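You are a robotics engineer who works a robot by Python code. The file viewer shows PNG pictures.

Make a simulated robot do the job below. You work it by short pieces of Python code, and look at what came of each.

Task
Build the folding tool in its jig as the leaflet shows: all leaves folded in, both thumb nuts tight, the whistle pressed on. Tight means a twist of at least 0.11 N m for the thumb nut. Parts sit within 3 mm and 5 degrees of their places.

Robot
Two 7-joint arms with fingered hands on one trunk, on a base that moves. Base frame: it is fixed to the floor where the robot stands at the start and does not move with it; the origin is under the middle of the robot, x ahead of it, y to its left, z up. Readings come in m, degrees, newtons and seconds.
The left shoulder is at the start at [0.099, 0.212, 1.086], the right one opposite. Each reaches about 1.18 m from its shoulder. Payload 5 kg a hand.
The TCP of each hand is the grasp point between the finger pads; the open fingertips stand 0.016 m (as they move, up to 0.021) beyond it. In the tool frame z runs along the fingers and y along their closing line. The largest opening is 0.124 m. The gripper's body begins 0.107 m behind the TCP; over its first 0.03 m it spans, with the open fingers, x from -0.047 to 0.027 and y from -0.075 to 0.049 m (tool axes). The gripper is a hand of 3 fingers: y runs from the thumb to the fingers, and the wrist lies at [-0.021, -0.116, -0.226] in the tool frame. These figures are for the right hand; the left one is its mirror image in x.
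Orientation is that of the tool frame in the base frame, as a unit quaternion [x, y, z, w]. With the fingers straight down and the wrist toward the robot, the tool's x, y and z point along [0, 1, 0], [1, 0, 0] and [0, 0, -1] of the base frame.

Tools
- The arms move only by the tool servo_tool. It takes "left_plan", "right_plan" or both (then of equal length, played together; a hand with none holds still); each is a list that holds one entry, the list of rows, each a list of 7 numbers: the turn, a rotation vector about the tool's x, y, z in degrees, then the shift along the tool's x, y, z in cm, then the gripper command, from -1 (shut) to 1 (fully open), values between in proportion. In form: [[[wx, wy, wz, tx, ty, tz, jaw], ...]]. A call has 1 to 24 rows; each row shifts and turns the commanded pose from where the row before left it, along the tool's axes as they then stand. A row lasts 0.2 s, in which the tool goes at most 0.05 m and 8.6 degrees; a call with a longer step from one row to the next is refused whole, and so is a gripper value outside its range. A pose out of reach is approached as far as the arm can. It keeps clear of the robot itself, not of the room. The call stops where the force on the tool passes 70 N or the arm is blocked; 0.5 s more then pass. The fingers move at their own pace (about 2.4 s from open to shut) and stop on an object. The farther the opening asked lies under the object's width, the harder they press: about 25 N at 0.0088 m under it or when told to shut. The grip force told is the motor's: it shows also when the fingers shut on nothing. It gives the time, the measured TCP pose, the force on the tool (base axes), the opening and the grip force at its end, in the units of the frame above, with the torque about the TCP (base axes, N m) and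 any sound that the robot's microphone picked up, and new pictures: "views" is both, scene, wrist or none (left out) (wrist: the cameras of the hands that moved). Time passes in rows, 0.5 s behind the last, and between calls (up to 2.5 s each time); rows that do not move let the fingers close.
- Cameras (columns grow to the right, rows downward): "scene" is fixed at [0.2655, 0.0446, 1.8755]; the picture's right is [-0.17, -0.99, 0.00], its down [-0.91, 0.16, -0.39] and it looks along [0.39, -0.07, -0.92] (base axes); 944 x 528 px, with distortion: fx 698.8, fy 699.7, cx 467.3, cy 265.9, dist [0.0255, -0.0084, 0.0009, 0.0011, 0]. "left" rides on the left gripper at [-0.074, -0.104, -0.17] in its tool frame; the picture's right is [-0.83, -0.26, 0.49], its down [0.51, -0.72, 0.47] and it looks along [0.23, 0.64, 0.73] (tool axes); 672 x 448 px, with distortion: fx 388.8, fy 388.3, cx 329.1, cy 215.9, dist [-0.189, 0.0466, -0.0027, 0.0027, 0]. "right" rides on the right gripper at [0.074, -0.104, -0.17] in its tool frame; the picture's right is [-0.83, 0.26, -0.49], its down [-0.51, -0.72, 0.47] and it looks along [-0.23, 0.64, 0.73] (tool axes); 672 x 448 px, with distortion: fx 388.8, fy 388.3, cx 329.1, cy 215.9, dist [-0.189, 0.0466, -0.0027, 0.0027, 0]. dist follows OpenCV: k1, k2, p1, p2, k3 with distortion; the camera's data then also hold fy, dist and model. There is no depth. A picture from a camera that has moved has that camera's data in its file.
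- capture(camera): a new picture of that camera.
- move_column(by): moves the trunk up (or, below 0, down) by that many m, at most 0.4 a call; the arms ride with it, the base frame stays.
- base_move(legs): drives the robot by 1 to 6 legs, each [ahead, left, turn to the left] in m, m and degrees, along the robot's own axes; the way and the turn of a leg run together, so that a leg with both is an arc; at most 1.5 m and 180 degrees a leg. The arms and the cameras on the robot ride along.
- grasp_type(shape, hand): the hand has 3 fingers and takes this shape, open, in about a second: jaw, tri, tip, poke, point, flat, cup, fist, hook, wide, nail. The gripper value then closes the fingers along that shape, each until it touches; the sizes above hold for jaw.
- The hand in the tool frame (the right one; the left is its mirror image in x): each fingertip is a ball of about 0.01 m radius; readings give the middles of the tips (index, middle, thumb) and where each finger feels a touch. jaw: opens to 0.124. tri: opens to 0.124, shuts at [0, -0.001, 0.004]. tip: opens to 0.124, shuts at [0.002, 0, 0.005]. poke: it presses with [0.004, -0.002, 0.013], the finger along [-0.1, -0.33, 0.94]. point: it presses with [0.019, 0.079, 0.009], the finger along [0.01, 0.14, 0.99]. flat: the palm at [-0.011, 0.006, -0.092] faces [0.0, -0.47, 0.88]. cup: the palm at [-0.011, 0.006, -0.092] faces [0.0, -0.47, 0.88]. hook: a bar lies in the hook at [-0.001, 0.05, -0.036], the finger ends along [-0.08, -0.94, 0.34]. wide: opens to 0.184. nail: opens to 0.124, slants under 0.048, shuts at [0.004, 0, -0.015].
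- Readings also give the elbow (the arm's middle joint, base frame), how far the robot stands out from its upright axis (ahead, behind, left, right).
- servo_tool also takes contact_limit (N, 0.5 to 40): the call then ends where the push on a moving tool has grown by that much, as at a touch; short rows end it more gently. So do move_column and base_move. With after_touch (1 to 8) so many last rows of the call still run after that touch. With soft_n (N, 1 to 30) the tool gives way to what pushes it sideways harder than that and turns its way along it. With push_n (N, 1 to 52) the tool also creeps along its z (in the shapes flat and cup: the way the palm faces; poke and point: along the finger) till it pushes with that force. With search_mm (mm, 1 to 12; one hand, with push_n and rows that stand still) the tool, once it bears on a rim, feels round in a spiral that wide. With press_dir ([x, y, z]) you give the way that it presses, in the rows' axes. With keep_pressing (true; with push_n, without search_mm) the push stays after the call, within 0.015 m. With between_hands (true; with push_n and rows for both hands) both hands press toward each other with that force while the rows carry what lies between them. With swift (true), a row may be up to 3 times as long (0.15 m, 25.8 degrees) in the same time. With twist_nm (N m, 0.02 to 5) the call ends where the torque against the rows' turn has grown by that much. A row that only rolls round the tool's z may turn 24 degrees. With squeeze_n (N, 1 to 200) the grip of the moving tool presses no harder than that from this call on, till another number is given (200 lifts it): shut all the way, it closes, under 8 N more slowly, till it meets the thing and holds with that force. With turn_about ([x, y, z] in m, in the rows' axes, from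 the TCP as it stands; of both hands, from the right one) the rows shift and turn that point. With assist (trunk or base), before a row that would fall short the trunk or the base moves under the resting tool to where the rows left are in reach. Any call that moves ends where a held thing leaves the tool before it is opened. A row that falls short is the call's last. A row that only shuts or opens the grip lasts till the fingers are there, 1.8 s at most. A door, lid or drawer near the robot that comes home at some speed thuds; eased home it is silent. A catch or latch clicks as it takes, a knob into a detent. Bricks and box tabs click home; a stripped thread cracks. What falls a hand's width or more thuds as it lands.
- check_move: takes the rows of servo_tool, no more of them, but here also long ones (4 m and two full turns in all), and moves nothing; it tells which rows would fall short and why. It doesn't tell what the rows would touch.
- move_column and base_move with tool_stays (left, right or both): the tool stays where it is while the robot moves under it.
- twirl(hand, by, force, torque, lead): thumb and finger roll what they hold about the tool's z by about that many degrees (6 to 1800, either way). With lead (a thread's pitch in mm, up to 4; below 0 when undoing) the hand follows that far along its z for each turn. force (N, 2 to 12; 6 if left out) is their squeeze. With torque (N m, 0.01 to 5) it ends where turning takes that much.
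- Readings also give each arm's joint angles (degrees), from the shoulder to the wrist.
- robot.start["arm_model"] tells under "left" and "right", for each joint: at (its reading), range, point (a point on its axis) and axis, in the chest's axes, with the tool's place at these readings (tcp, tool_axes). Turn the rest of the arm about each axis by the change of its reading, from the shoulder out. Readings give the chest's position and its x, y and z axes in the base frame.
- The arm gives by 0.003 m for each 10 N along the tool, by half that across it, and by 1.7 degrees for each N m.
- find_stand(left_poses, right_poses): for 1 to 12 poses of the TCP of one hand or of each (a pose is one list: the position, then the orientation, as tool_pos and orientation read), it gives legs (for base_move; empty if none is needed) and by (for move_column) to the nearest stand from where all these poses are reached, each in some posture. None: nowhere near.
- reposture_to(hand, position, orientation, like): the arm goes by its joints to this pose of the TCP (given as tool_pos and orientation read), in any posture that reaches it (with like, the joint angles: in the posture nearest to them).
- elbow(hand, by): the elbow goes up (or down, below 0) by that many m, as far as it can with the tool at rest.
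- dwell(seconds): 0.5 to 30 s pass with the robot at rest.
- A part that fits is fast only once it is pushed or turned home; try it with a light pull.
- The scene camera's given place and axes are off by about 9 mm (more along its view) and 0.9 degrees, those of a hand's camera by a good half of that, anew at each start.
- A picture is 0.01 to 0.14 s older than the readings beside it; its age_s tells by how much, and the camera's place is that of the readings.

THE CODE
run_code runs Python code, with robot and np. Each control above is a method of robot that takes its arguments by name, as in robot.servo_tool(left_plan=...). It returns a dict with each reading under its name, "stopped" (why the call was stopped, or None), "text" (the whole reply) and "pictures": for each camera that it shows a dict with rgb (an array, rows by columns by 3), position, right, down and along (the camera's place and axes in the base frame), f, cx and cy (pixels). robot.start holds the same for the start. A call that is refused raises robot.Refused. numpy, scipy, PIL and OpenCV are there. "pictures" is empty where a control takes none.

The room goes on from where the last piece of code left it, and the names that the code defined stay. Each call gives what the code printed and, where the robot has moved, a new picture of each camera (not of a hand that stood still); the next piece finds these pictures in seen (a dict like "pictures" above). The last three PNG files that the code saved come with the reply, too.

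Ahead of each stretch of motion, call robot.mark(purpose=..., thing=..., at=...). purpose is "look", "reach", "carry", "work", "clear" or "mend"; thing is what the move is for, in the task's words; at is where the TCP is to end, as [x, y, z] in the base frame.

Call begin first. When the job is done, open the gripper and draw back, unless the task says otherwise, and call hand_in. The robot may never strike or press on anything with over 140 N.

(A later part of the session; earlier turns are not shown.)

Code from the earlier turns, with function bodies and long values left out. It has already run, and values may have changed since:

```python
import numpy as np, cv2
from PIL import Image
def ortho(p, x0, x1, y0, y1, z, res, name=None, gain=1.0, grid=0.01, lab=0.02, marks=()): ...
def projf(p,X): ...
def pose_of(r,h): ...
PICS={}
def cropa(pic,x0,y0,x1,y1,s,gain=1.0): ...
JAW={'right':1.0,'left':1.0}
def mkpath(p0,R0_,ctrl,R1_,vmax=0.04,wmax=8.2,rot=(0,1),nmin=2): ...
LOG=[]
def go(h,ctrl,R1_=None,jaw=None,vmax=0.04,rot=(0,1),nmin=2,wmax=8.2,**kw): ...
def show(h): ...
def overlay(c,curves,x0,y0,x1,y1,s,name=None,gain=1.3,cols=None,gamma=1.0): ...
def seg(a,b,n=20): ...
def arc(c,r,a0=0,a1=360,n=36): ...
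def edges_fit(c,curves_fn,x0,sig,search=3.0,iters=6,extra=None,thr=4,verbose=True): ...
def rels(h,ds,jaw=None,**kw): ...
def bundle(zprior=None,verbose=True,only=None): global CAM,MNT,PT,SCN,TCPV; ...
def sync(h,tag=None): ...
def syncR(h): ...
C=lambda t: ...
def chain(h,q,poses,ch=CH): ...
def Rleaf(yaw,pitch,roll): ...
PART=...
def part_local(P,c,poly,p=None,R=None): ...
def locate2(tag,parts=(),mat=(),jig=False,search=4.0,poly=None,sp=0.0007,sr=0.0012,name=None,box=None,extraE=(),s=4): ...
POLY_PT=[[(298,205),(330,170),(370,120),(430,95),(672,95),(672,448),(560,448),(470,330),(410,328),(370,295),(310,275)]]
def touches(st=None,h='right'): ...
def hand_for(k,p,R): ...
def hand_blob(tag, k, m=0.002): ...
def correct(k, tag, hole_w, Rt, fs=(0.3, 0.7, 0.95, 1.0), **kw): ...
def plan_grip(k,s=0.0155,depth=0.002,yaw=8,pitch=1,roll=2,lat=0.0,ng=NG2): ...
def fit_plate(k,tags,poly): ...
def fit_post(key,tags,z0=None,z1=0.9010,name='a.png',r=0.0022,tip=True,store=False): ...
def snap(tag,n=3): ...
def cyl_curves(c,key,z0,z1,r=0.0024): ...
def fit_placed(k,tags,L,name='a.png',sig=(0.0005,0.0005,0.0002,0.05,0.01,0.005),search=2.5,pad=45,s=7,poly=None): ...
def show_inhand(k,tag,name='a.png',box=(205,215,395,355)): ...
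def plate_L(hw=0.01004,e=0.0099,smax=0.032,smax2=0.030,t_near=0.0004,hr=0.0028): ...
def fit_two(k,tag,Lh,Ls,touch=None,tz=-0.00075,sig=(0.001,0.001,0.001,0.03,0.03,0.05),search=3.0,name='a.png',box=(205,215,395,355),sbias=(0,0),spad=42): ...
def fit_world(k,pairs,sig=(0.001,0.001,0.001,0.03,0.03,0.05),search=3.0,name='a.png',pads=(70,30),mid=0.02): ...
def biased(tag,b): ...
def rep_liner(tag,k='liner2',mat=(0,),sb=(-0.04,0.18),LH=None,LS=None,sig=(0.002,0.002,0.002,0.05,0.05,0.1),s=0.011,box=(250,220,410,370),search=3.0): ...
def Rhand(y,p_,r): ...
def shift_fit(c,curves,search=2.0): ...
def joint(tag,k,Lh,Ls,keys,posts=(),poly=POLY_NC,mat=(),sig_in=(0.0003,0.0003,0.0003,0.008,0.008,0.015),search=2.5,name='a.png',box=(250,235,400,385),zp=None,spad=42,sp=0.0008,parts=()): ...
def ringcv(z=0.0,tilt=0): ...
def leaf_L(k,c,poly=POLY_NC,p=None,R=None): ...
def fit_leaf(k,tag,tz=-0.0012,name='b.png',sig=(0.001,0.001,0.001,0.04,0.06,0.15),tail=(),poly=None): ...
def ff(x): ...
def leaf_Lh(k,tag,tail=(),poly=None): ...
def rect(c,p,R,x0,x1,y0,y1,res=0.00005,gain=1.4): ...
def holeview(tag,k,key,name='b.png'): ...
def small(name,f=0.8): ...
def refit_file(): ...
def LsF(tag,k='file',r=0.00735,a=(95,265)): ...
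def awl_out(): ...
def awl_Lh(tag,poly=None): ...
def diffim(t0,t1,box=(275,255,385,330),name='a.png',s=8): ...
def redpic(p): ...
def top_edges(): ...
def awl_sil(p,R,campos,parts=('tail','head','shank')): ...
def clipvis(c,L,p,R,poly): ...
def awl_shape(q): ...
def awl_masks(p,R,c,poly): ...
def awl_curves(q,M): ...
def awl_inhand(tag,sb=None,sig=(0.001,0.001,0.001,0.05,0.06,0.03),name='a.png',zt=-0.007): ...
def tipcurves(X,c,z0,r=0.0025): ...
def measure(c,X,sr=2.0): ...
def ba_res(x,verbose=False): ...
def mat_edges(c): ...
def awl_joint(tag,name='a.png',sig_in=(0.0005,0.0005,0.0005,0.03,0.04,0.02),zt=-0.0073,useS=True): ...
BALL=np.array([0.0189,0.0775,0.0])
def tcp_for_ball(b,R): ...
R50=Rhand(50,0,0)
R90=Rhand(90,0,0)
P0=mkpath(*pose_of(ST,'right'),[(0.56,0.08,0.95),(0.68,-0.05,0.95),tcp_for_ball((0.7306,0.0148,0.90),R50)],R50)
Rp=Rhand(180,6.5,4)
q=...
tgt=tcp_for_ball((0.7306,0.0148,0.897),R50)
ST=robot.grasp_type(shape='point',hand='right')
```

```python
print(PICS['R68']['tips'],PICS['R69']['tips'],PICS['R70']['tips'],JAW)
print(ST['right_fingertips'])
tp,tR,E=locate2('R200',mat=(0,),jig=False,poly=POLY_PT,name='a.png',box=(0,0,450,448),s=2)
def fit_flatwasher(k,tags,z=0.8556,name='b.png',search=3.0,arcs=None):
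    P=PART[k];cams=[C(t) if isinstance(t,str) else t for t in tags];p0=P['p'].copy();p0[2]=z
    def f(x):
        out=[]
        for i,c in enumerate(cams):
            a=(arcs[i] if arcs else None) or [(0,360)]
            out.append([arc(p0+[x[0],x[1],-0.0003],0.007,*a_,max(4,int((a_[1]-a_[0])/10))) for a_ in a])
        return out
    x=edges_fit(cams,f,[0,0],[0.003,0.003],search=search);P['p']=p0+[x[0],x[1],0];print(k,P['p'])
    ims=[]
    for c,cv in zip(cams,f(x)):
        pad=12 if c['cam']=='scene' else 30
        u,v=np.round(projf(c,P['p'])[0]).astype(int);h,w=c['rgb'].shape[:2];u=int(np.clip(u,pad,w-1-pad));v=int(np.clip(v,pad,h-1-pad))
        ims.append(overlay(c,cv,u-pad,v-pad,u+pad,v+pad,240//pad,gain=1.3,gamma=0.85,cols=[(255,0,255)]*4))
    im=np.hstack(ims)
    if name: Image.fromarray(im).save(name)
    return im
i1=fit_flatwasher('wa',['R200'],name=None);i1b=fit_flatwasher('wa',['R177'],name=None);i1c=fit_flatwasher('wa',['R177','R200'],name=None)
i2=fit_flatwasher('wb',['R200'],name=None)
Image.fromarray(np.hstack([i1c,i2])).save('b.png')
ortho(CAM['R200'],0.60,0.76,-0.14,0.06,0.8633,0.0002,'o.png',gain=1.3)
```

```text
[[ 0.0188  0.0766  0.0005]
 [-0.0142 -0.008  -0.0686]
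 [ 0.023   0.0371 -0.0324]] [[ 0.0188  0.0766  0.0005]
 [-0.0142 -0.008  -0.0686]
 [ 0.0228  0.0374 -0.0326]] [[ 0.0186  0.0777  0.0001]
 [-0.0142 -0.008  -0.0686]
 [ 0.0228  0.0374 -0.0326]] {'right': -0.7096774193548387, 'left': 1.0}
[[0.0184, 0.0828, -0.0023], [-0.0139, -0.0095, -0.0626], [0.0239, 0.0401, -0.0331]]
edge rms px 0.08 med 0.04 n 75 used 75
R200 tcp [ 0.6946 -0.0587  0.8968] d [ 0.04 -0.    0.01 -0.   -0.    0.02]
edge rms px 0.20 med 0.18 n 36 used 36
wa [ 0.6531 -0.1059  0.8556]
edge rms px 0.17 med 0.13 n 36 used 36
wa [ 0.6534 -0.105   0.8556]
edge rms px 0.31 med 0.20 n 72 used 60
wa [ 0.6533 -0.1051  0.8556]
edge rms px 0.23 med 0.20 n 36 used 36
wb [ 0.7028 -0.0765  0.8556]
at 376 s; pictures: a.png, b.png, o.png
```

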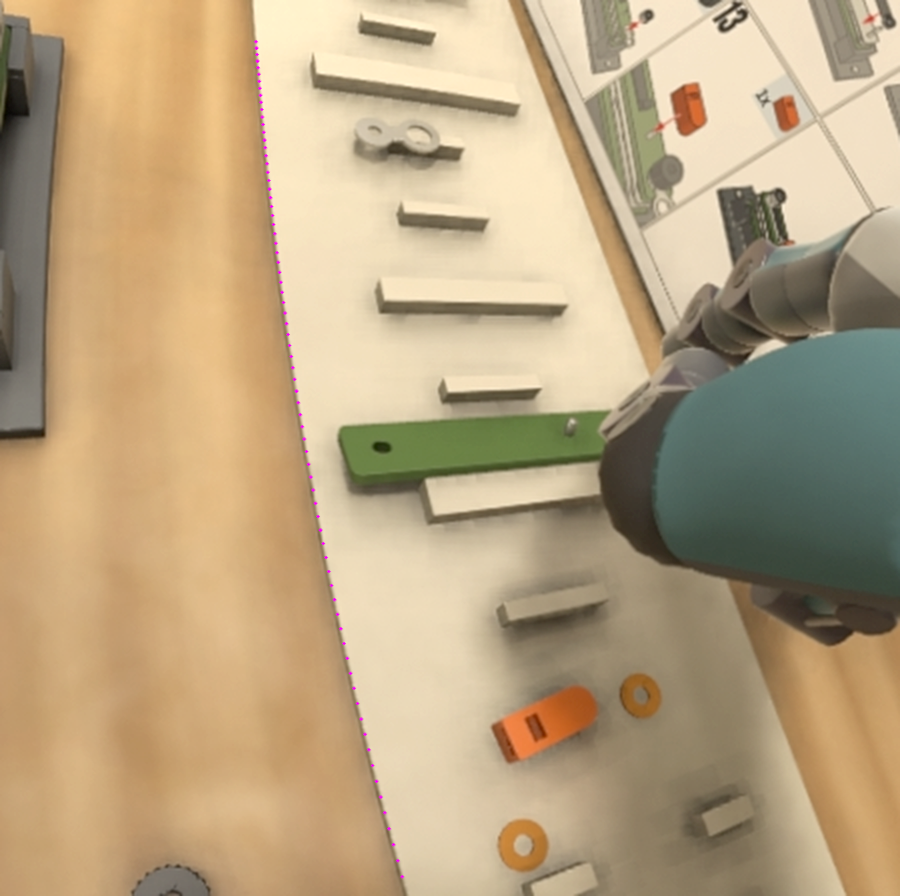

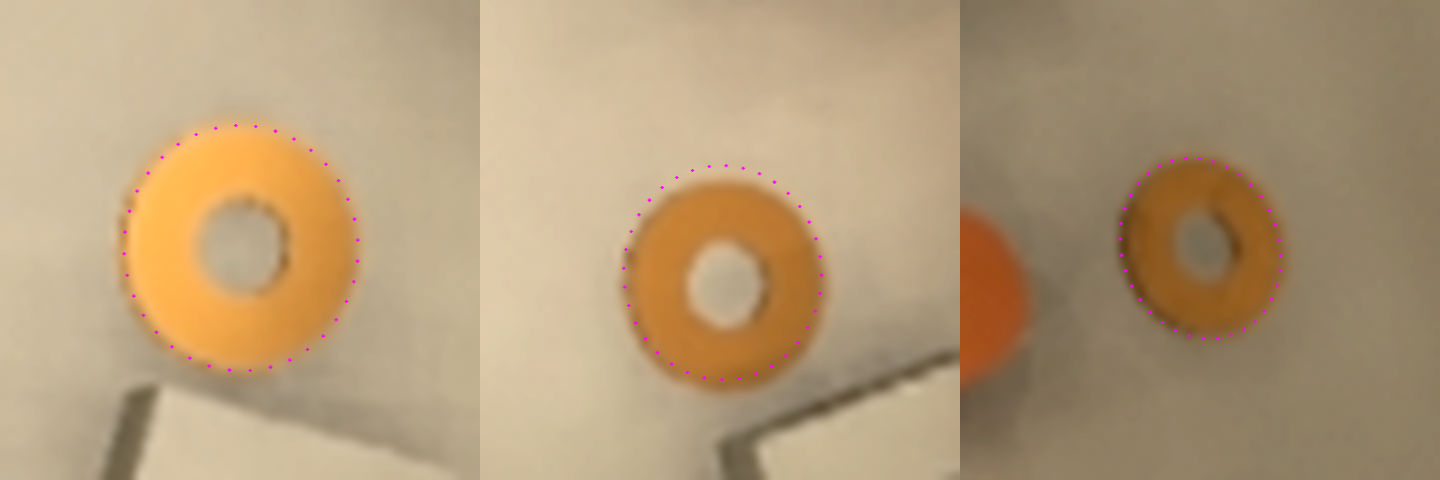

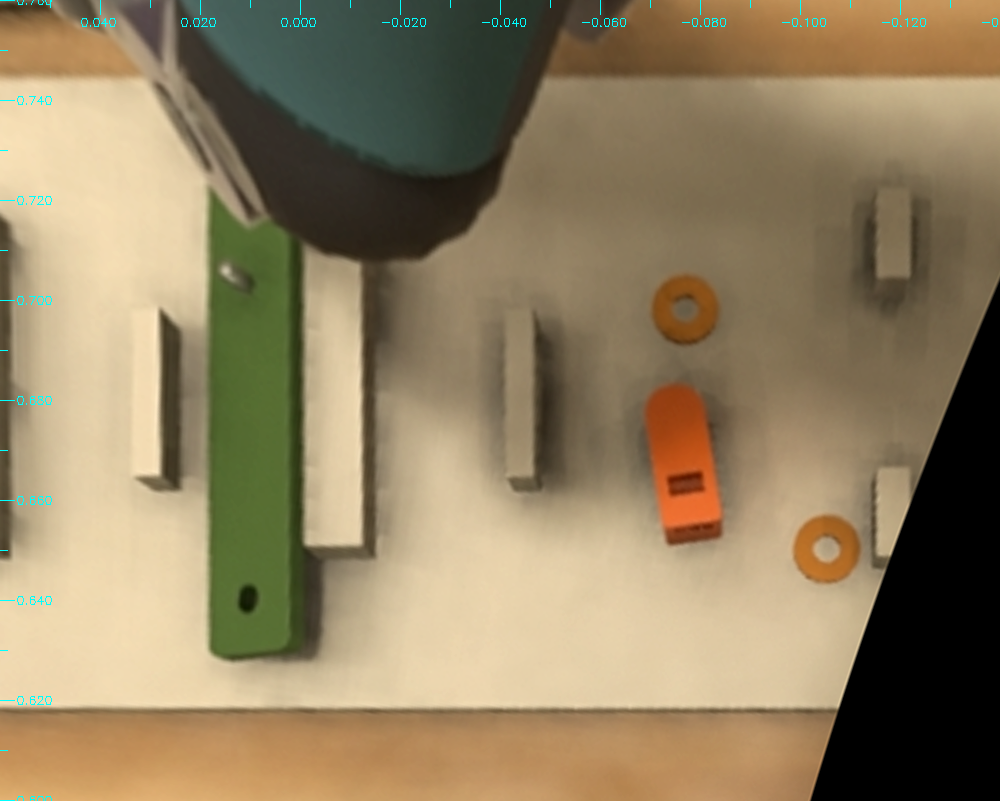

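```python
PART['wa']['p']=np.array([0.6533,-0.1052,0.8556]);PART['wb']['p']=np.array([0.7028,-0.0763,0.8556])
sync('right');JAW['right']=1.0
P=PART['top'];h2=P['p']+P['R']@[0.09,0,0];seat=h2+P['R']@[0,0,0.0072];print(h2,seat)
go('right',tcp_for_ball(seat+[0,0,0.005],R50),R50,vmax=0.01)
show('right');snap('R201')
tp,tR=pose_of(ST,'right');b=tp+tR@np.array(ST['right_fingertips'][0]);print('ball',b,'seat-ball',np.round((seat-b)*1000,1))
```

```text
[0.7306 0.0121 0.863 ] [0.7306 0.0149 0.8697]
t 376.9 right [ 0.6965 -0.0584  0.8747] -cmd mm [ 1.3 -1.8  0. ] ypr [50.23  0.29  0.14] F [0.6, 0.3, -0.3] T [0.02, 0.01, -0.02] open 0.0 grip 0.1
   q [123.3, 49.2, -102.5, 94.1, 95.6, -42.4, -8.2] elbow [0.3048, -0.4396, 1.184] tips [[0.0186, 0.0766, 0.0002], [-0.0135, -0.009, -0.0705], [0.0235, 0.0381, -0.0323]]
    ["right joints allow a turn about the tool's z of: [170.0, -160.0]"]
ball [0.7312 0.0124 0.8742] seat-ball [-0.6  2.5 -4.5]
at 377 s; pictures: scene, right
```

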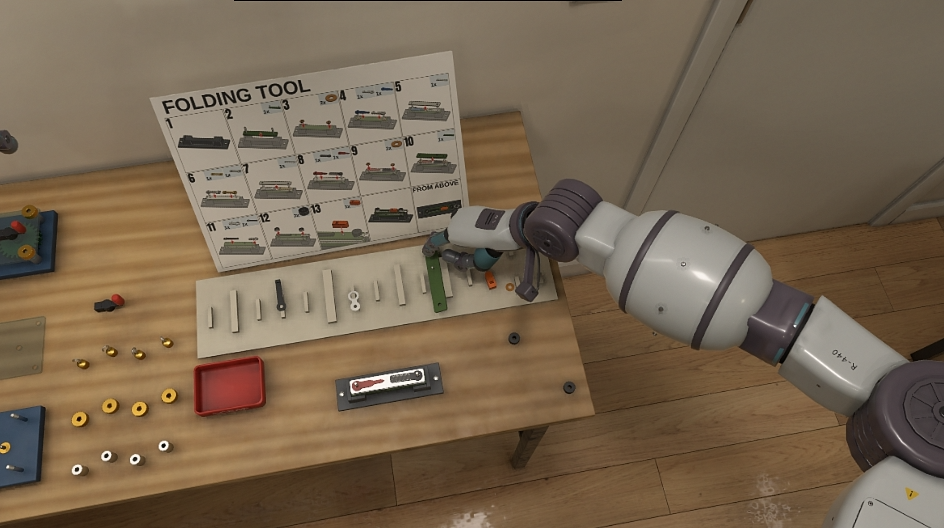

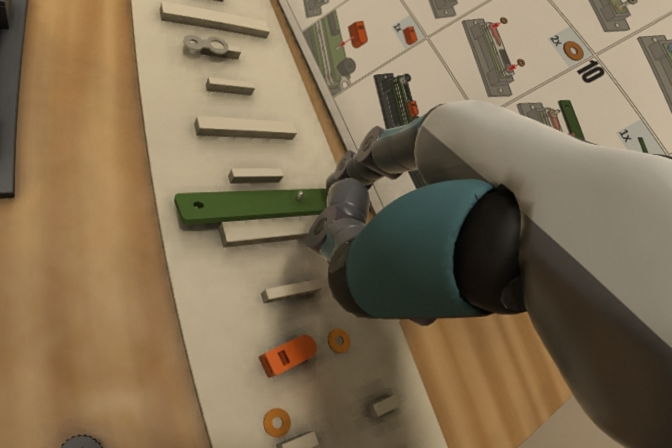

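```python
BALL=np.array([0.0187,0.0766,0.0003])
def ballpos():
    tp,tR=pose_of(ST,'right');return tp+tR@np.array(ST['right_fingertips'][0])
sync('right');b=ballpos()
pts=[(0.7308,0.0140,0.8725),(0.7306,0.0149,0.8705),(0.7306,0.0153,0.8688),(0.7306,0.0157,0.8672),(0.7306,0.0157,0.8658),(0.7306,0.0157,0.8645)]
rels('right',[np.array(p)-b for p in pts],contact_limit=3)
show('right');snap('R202');print(ballpos())
Image.fromarray(np.hstack([cropa(PICS[t],160,140,400,280,4,1.3) for t in ('R201','R202')])).save('a.png')
```

```text
!! stopped in row 6 (right hand): the force on the tool changed by as much as was asked; the commanded pose now lies on the row's line, as far along as the tool got []
t 378.8 right [ 0.6952 -0.0509  0.8676] -cmd mm [-0.7  4.2  2.6] ypr [50.38 -0.36  0.01] F [-0.6, 0.0, 1.6] T [0.13, -0.05, 0.01] open 0.0 grip 0.2
   q [122.4, 48.9, -102.3, 94.2, 94.8, -41.5, -7.7] elbow [0.3068, -0.438, 1.1805] tips [[0.0184, 0.0781, -0.0004], [-0.0135, -0.009, -0.0705], [0.0235, 0.0381, -0.0323]]
    ['right_touch: [[0.0174, 0.0762, 0.0066], -, -]', "right joints allow a turn about the tool's z of: [170.0, -160.0]", "stopped in row 6 (right hand): the force on the tool changed by as much as was asked; the commanded pose now lies on the row's line, as far along as the tool got"]
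[0.7308 0.021  0.8685]
at 379 s; pictures: scene, right, a.png
```

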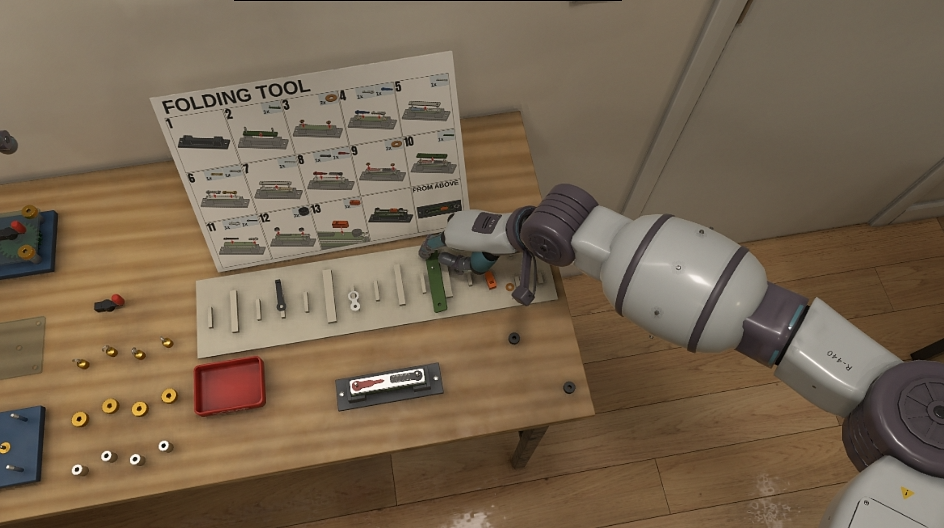

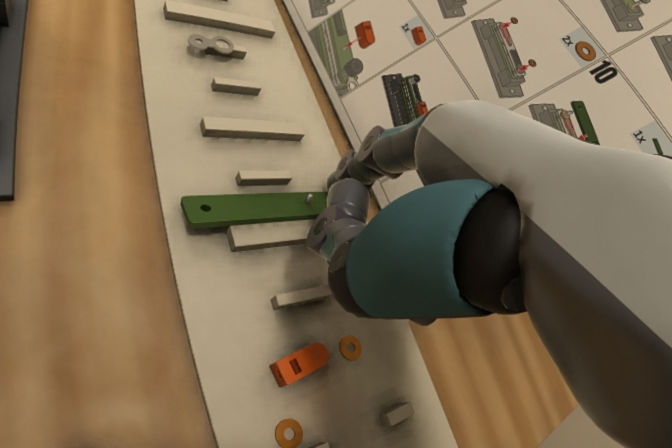

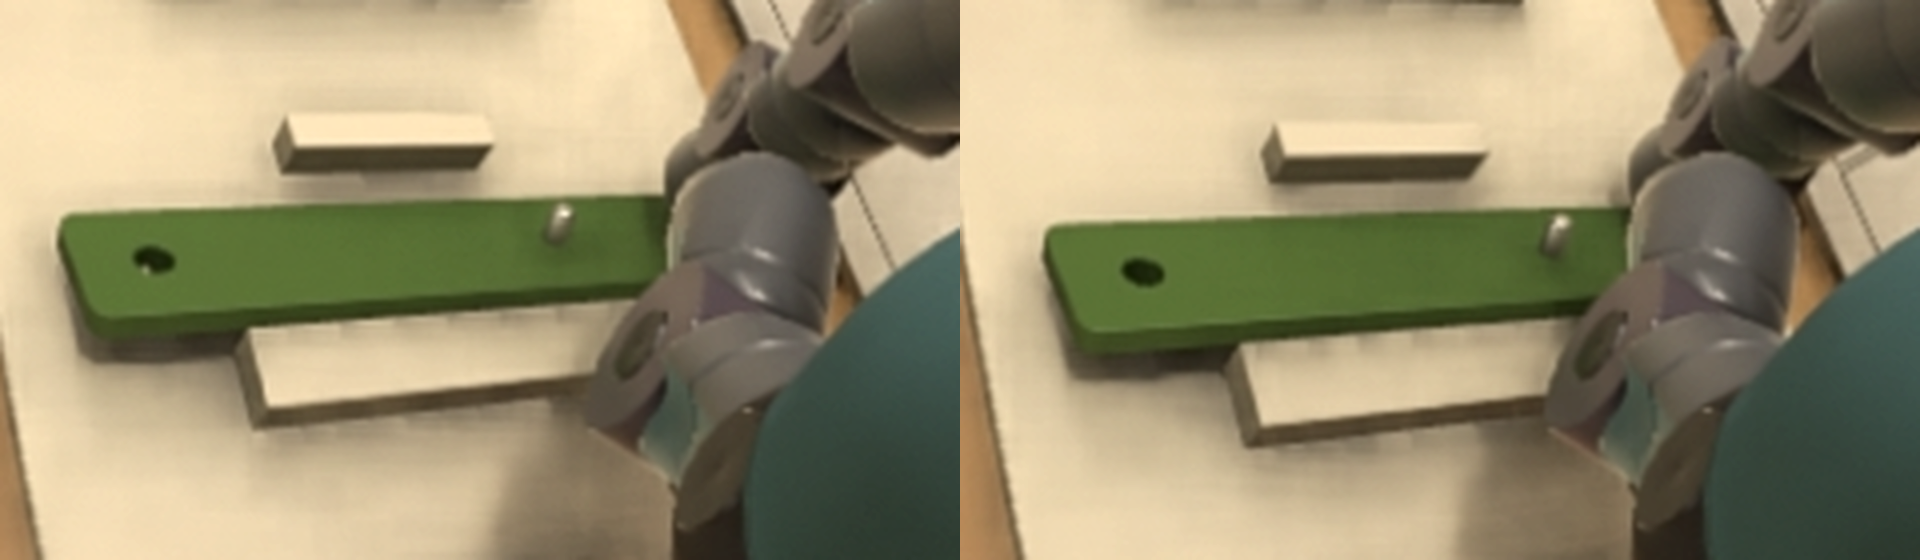

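```python
sync('right')
rels('right',[(0,-0.0015,0.003),(0,-0.0045,0.004),(0,-0.0055,0.0025),(0,-0.0055,0.0015)])
show('right');print(ballpos(),touches())
sync('right')
ds=[(0,0,0),(0,0,0),(0,0,0),(-0.002,0,0),(-0.006,0.0003,0),(-0.011,0.0006,0),(-0.016,0.001,0),(-0.020,0.0012,0)]
rels('right',ds,push_n=2.5)
show('right');print(ballpos(),touches());snap('R203')
Image.fromarray(np.hstack([cropa(PICS[t],160,140,400,280,4,1.3) for t in ('R202','R203')])).save('a.png')
```

```text
t 379.9 right [ 0.6948 -0.0569  0.8692] -cmd mm [-0.4 -0.5  0.1] ypr [50.38 -0.22  0.08] F [0.4, 2.0, 0.5] T [0.06, 0.02, 0.05] open 0.0 grip 0.0
   q [122.4, 49.4, -101.9, 94.2, 95.2, -42.0, -8.3] elbow [0.3039, -0.4385, 1.1803] tips [[0.0184, 0.0781, -0.0004], [-0.0135, -0.009, -0.0705], [0.0235, 0.0381, -0.0323]]
    ['right_touch: [[0.018, 0.0752, 0.0081], -, -]', "right joints allow a turn about the tool's z of: [170.0, -160.0]"]
[0.7304 0.015  0.8699] [array([0.018 , 0.0752, 0.0081]), None, None]
t 381.9 right [ 0.6755 -0.055   0.8679] -cmd mm [ 0.7  0.7 -1.3] ypr [50.27 -0.54  0.19] F [0.5, 0.5, 2.3] T [0.19, -0.1, -0.04] open 0.0 grip 0.1
   q [122.3, 51.1, -102.1, 97.7, 92.6, -41.4, -5.4] elbow [0.2955, -0.4509, 1.1801] tips [[0.0184, 0.0781, -0.0004], [-0.0135, -0.009, -0.0705], [0.0235, 0.0381, -0.0323]]
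    ['right_touch: [[0.0164, 0.0747, 0.0067], -, -]', "right joints allow a turn about the tool's z of: [170.0, -160.0]"]
[0.7113 0.0168 0.8691] [array([0.0164, 0.0747, 0.0067]), None, None]
at 382 s; pictures: scene, right, a.png
```

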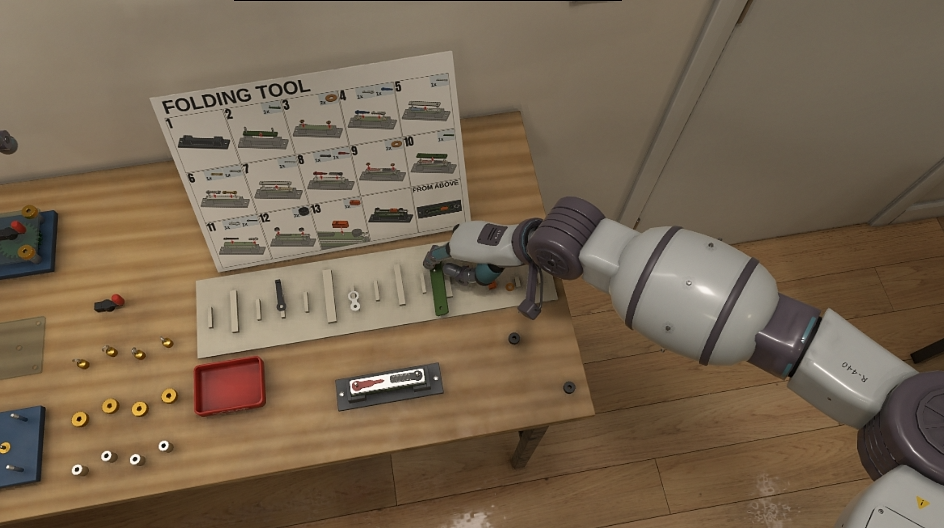

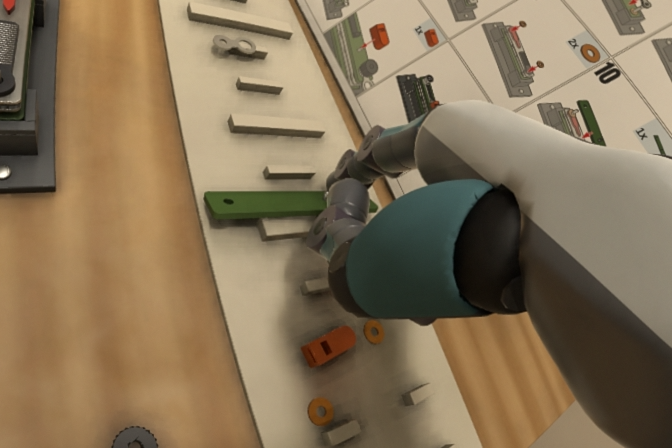

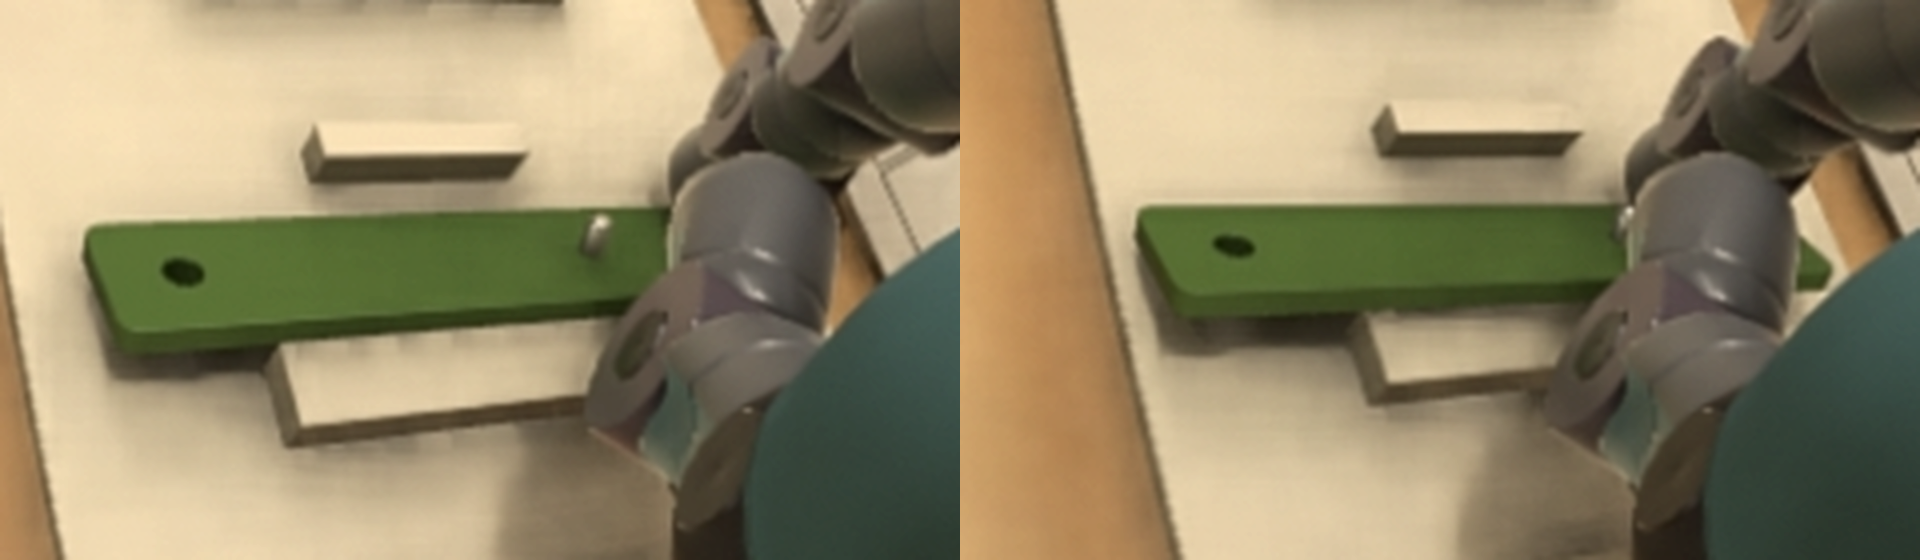

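```python
print(PART['top'].keys(),len(PART['top']['out']),[ (X[0],X[-1],len(X)) for X in PART['top']['out']])
locate2('R203',mat=(0,),poly=POLY_PT)
ortho(CAM['R203'],0.60,0.76,-0.04,0.06,0.8633,0.00015,'o.png',gain=1.3)
Image.fromarray(cropa(PICS['SR203'],405,225,475,325,10,1.3)).save('b.png')
```

```text
dict_keys(['p', 'R', 't', 'out', 'holes']) 4 [(array([-0.008, -0.011,  0.   ]), array([ 0.098, -0.011,  0.   ]), 50), (array([ 0.101, -0.008,  0.   ]), array([0.101, 0.008, 0.   ]), 8), (array([0.098, 0.011, 0.   ]), array([-0.008,  0.011,  0.   ]), 50), (array([-0.011,  0.008,  0.   ]), array([-0.011, -0.008,  0.   ]), 8)]
edge rms px 0.09 med 0.06 n 74 used 74
R203 tcp [ 0.6751 -0.055   0.8677] d [-0.43  0.   -0.15 -0.03 -0.    0.08]
at 382 s; pictures: o.png, b.png
```

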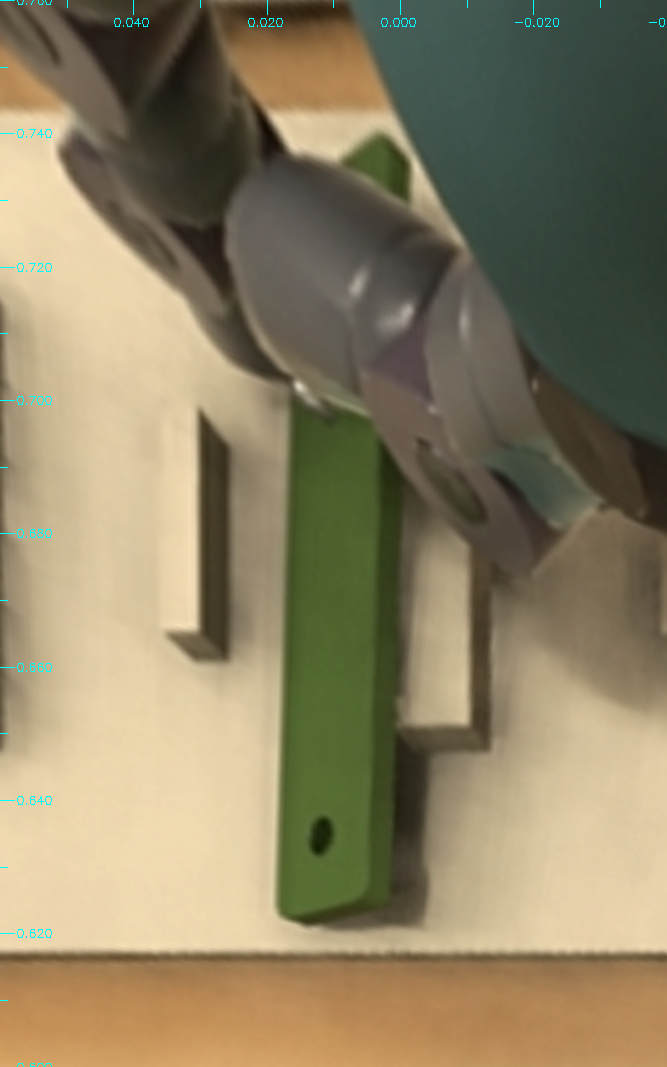

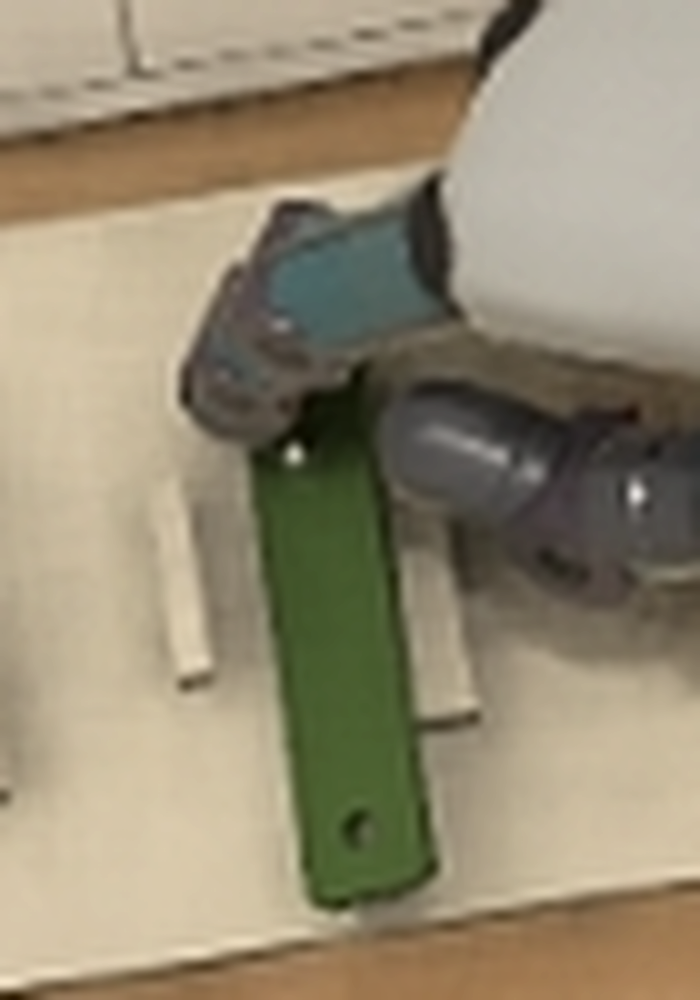

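```python
P=PART['top'];P['p']=np.array([0.635,0.0118,0.8636]);P['R']=Rleaf(*np.radians([-1.5,0,-30]))
POLY_TH=[np.array([(300,235),(325,180),(345,150),(380,125),(420,110),(470,98),(672,150),(672,448),(590,448),(520,320),(370,325),(325,300),(325,262)],float)]
print(type(POLY_PT),len(POLY_PT))
L1=part_local(P,CAM['R203'],POLY_PT)+[seg([-0.006,-0.011,0],[0.045,-0.011,0],24)]
fit_world('top',[('R203',L1)],sig=(0.002,0.002,0.001,0.04,0.01,0.15),search=4,pads=(80,30),mid=0.03)
P=PART['top']
for s in (0,0.045,0.09):
    print(s,[np.round(P['p']+P['R']@[s,y,z],4).tolist() for y,z in ((-0.011,0),(-0.011,-0.004),(0.011,-0.004))])
```

```text
<class 'list'> 1
edge rms px 0.15 med 0.05 n 87 used 82
top [0.6348 0.0119 0.8631] ypr [ -1.73  -0.04 -27.33]
0 [[0.6345, 0.0021, 0.8681], [0.6345, 0.0003, 0.8646], [0.635, 0.0198, 0.8545]]
0.045 [[0.6795, 0.0008, 0.8682], [0.6794, -0.001, 0.8646], [0.68, 0.0185, 0.8545]]
0.09 [[0.7245, -0.0006, 0.8682], [0.7244, -0.0024, 0.8647], [0.725, 0.0171, 0.8546]]
at 382 s; pictures: a.png
```

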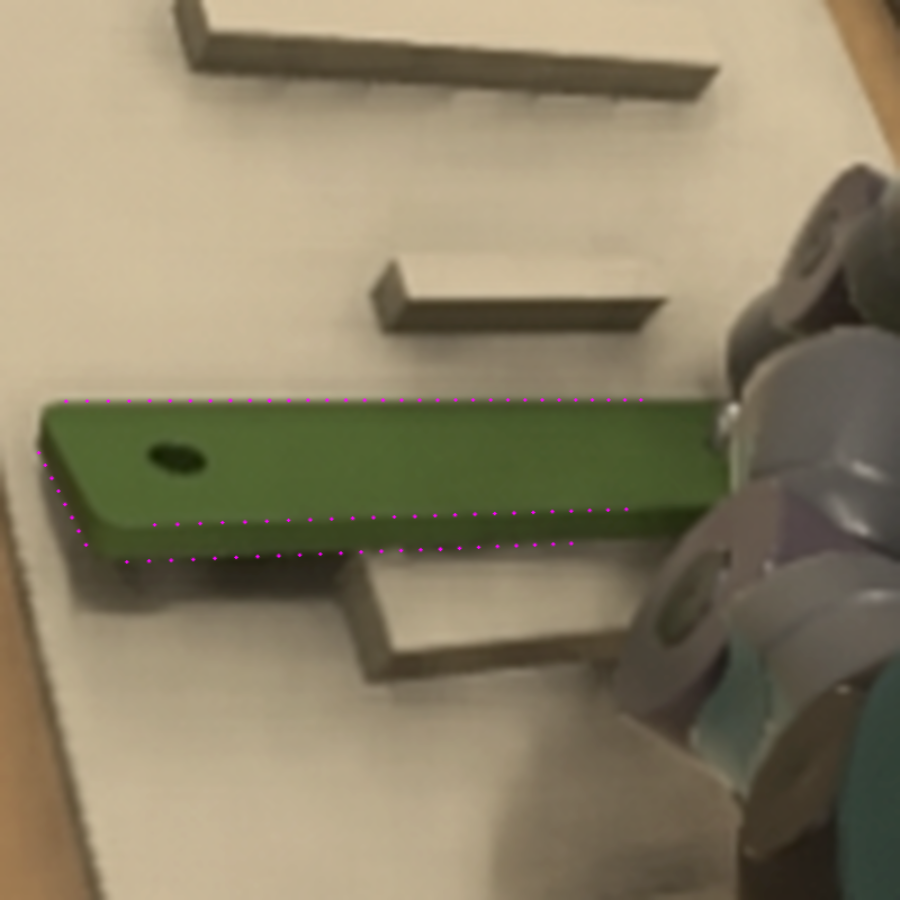

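```python
sync('right');b=ballpos()
pts=[(0.7113,0.0172,0.874),(0.708,0.015,0.880),(0.697,0.003,0.883),(0.686,-0.008,0.881),(0.682,-0.0105,0.877),(0.682,-0.0105,0.8745)]
rels('right',[np.array(p)-b for p in pts])
show('right');b=ballpos();print(b,touches())
sync('right')
pts=[(0.682,-0.008,0.8728),(0.682,-0.004,0.8725),(0.682,0.0,0.8725),(0.682,0.004,0.8722),(0.682,0.0075,0.871),(0.682,0.0095,0.869),(0.682,0.010,0.8675),(0.682,0.010,0.8663)]
rels('right',[np.array(p)-b for p in pts],contact_limit=3)
show('right');print(ballpos(),touches());snap('R204')
Image.fromarray(np.hstack([cropa(PICS[t],180,140,420,280,4,1.3) for t in ('R203','R204')])).save('a.png')
```

```text
t 383.3 right [ 0.6462 -0.0834  0.8726] -cmd mm [-0.  -1.1 -0.7] ypr [50.48 -0.15 -0.07] F [0.2, 1.2, -1.2] T [-0.01, 0.03, 0.03] open 0.1191 grip 0.0
   q [122.3, 56.0, -101.5, 102.3, 91.9, -42.4, -5.7] elbow [0.2638, -0.4771, 1.1789] tips [[0.0181, 0.0772, -0.0001], [-0.0135, -0.009, -0.0705], [0.0235, 0.0381, -0.0323]]
    ["right joints allow a turn about the tool's z of: [160.0, -170.0]"]
[ 0.6814 -0.0123  0.8729] [None, None, None]
t 385.4 right [ 0.646  -0.0607  0.8675] -cmd mm [-0.8  0.4  1.5] ypr [50.48 -0.22  0.08] F [-0.2, -0.7, 2.5] T [0.14, -0.05, 0.0] open 0.0 grip 0.0
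   q [122.0, 53.9, -102.4, 102.5, 89.6, -41.2, -2.4] elbow [0.2749, -0.4642, 1.1803] tips [[0.0181, 0.0772, -0.0001], [-0.0135, -0.009, -0.0705], [0.0235, 0.0381, -0.0323]]
    ['right_touch: [[0.018, 0.0764, 0.0077], -, -]', "right joints allow a turn about the tool's z of: [160.0, -170.0]"]
[0.6812 0.0104 0.8679] [array([0.018 , 0.0764, 0.0077]), None, None]
at 385 s; pictures: scene, right, a.png
```

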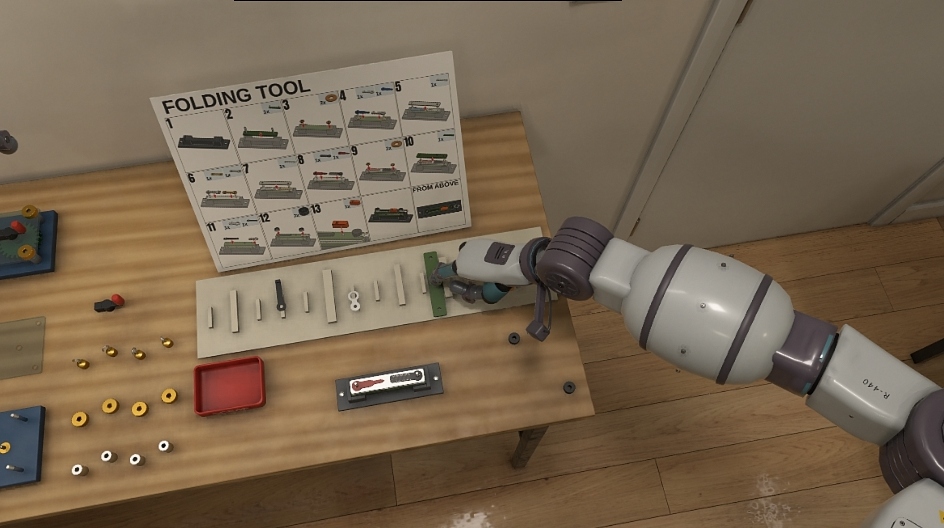

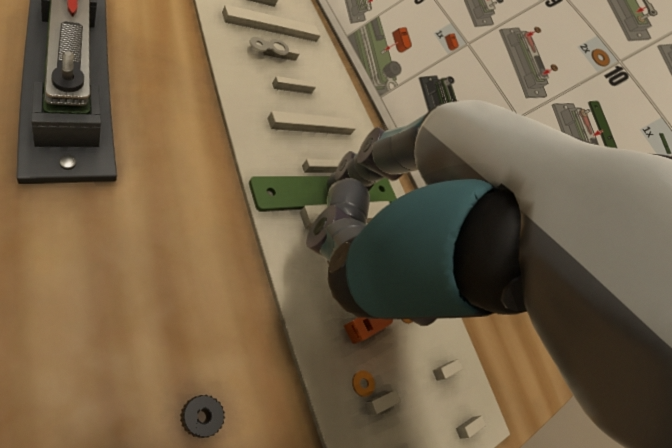

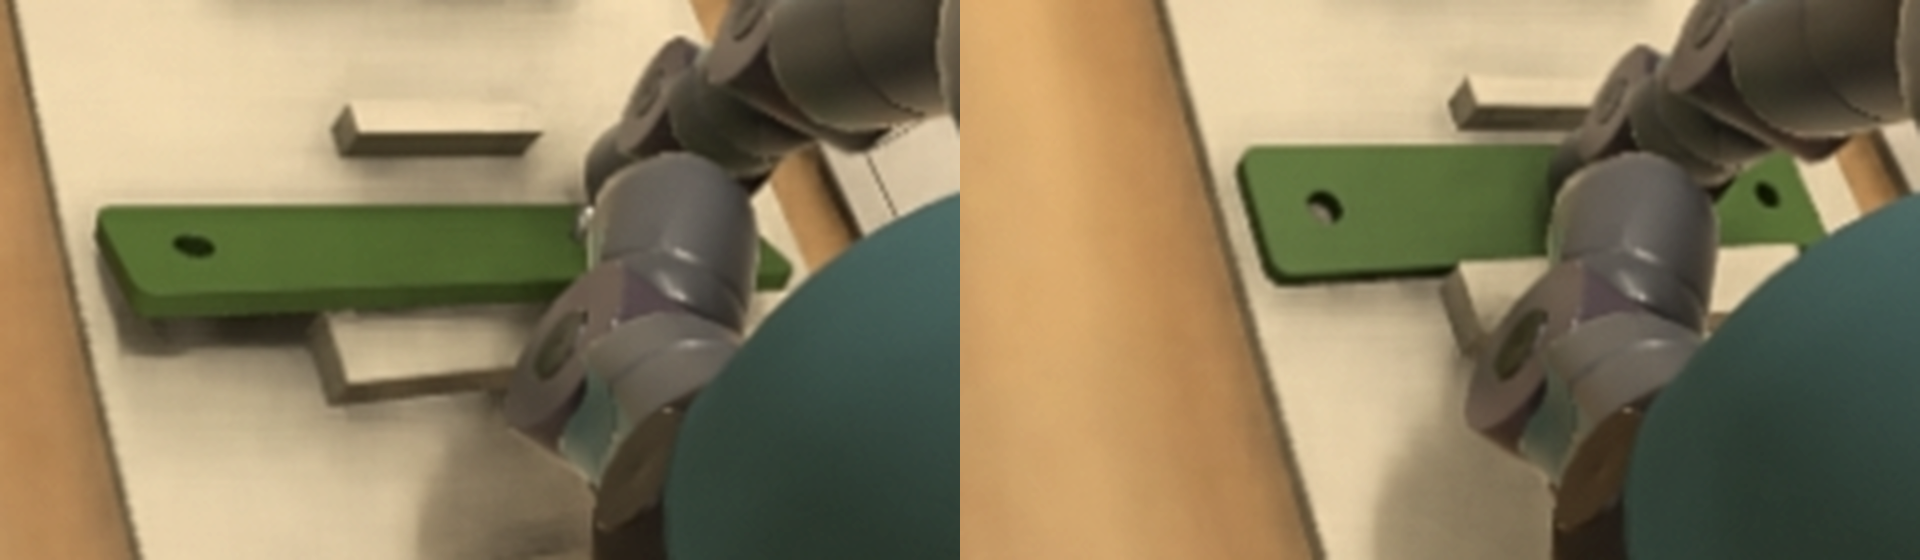

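```python
sync('right')
robot.mark(purpose='mend',thing='top scale',at=[0.604,-0.059,0.8675])
rels('right',[(-0.002,0.0002,0),(-0.006,0.0006,0),(-0.011,0.001,0),(-0.015,0.0012,0)],push_n=2.5)
show('right');print(ballpos(),touches());snap('R205')
Image.fromarray(np.hstack([cropa(PICS[t],200,140,440,280,4,1.3) for t in ('R204','R205')])).save('a.png')
```

```text
t 386.6 right [ 0.63   -0.0593  0.8658] -cmd mm [-1.   0.2 -1.7] ypr [50.23 -0.29 -0.14] F [1.3, -0.3, 2.5] T [0.21, -0.1, -0.06] open 0.0 grip 0.1
   q [122.0, 55.0, -102.6, 105.2, 87.1, -41.2, 0.4] elbow [0.2696, -0.4717, 1.1809] tips [[0.0192, 0.0778, -0.0003], [-0.0135, -0.009, -0.0705], [0.0235, 0.0381, -0.0323]]
    ['right_touch: [[0.0186, 0.0783, 0.0069], -, -]', "right joints allow a turn about the tool's z of: [160.0, -170.0]"]
[0.665  0.0128 0.8665] [array([0.0186, 0.0783, 0.0069]), None, None]
at 387 s; pictures: scene, right, a.png
```

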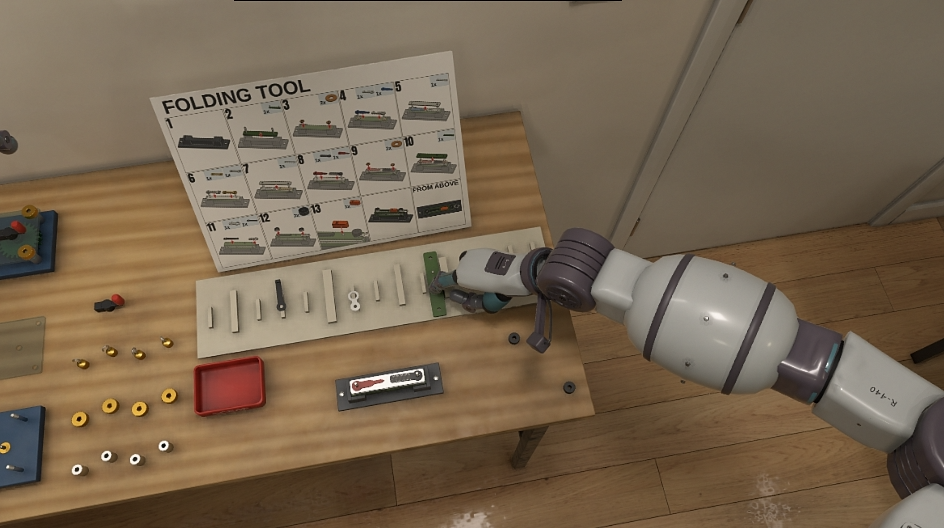

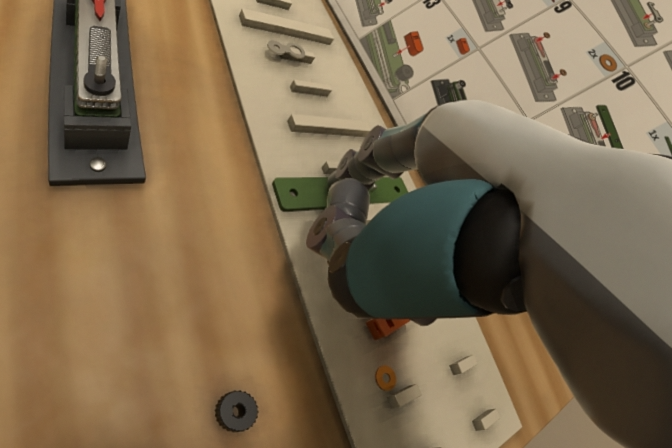

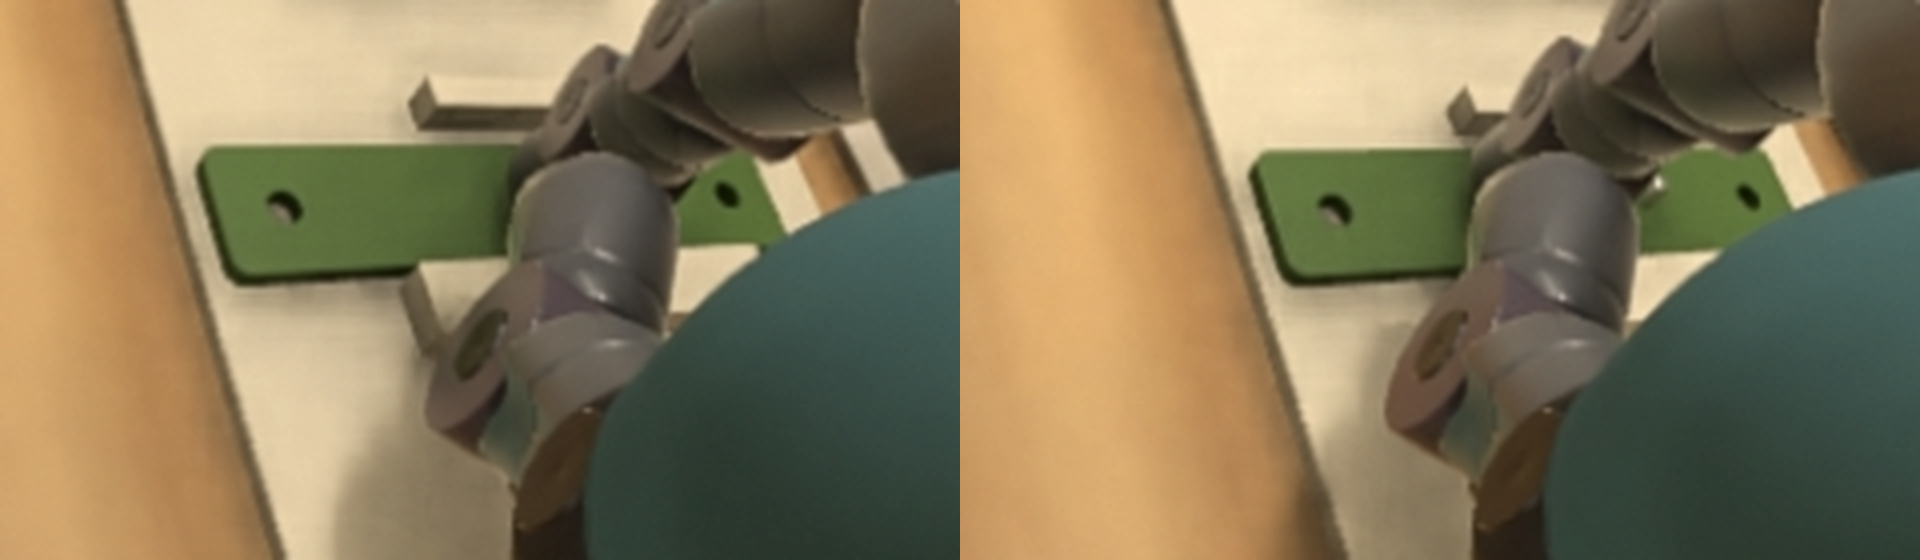

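```python
locate2('R205',mat=(0,),jig=True,poly=POLY_PT)
P=PART['top'];P['p']=np.array([0.635,0.012,0.8586]);P['R']=Rleaf(*np.radians([-0.5,0,0]))
L1=[seg([-0.007,-0.011,0],[0.011,-0.011,0],10),seg([-0.007,0.011,0],[0.02,0.011,0],14),seg([-0.011,-0.007,-0.004],[-0.011,0.007,-0.004],8),seg([0.101,-0.003,0],[0.101,0.007,0],6),seg([0.088,0.011,0],[0.097,0.011,0],5),arc([0,0,0],0.0026,-60,60,6),arc([0.09,0,0],0.0026,0,360,10)]
fit_world('top',[('R205',L1)],sig=(0.002,0.002,0.001,0.04,0.003,0.003),search=3,pads=(80,30),mid=0.04)
```

```text
edge rms px 0.14 med 0.10 n 246 used 245
R205 tcp [ 0.6303 -0.0586  0.8663] d [ 0.25  0.71  0.49  0.02  0.06 -0.06]
edge rms px 0.21 med 0.13 n 59 used 42
top [0.6349 0.0121 0.8589] ypr [ 1.02 -0.02  0.  ]
at 387 s; pictures: a.png
```

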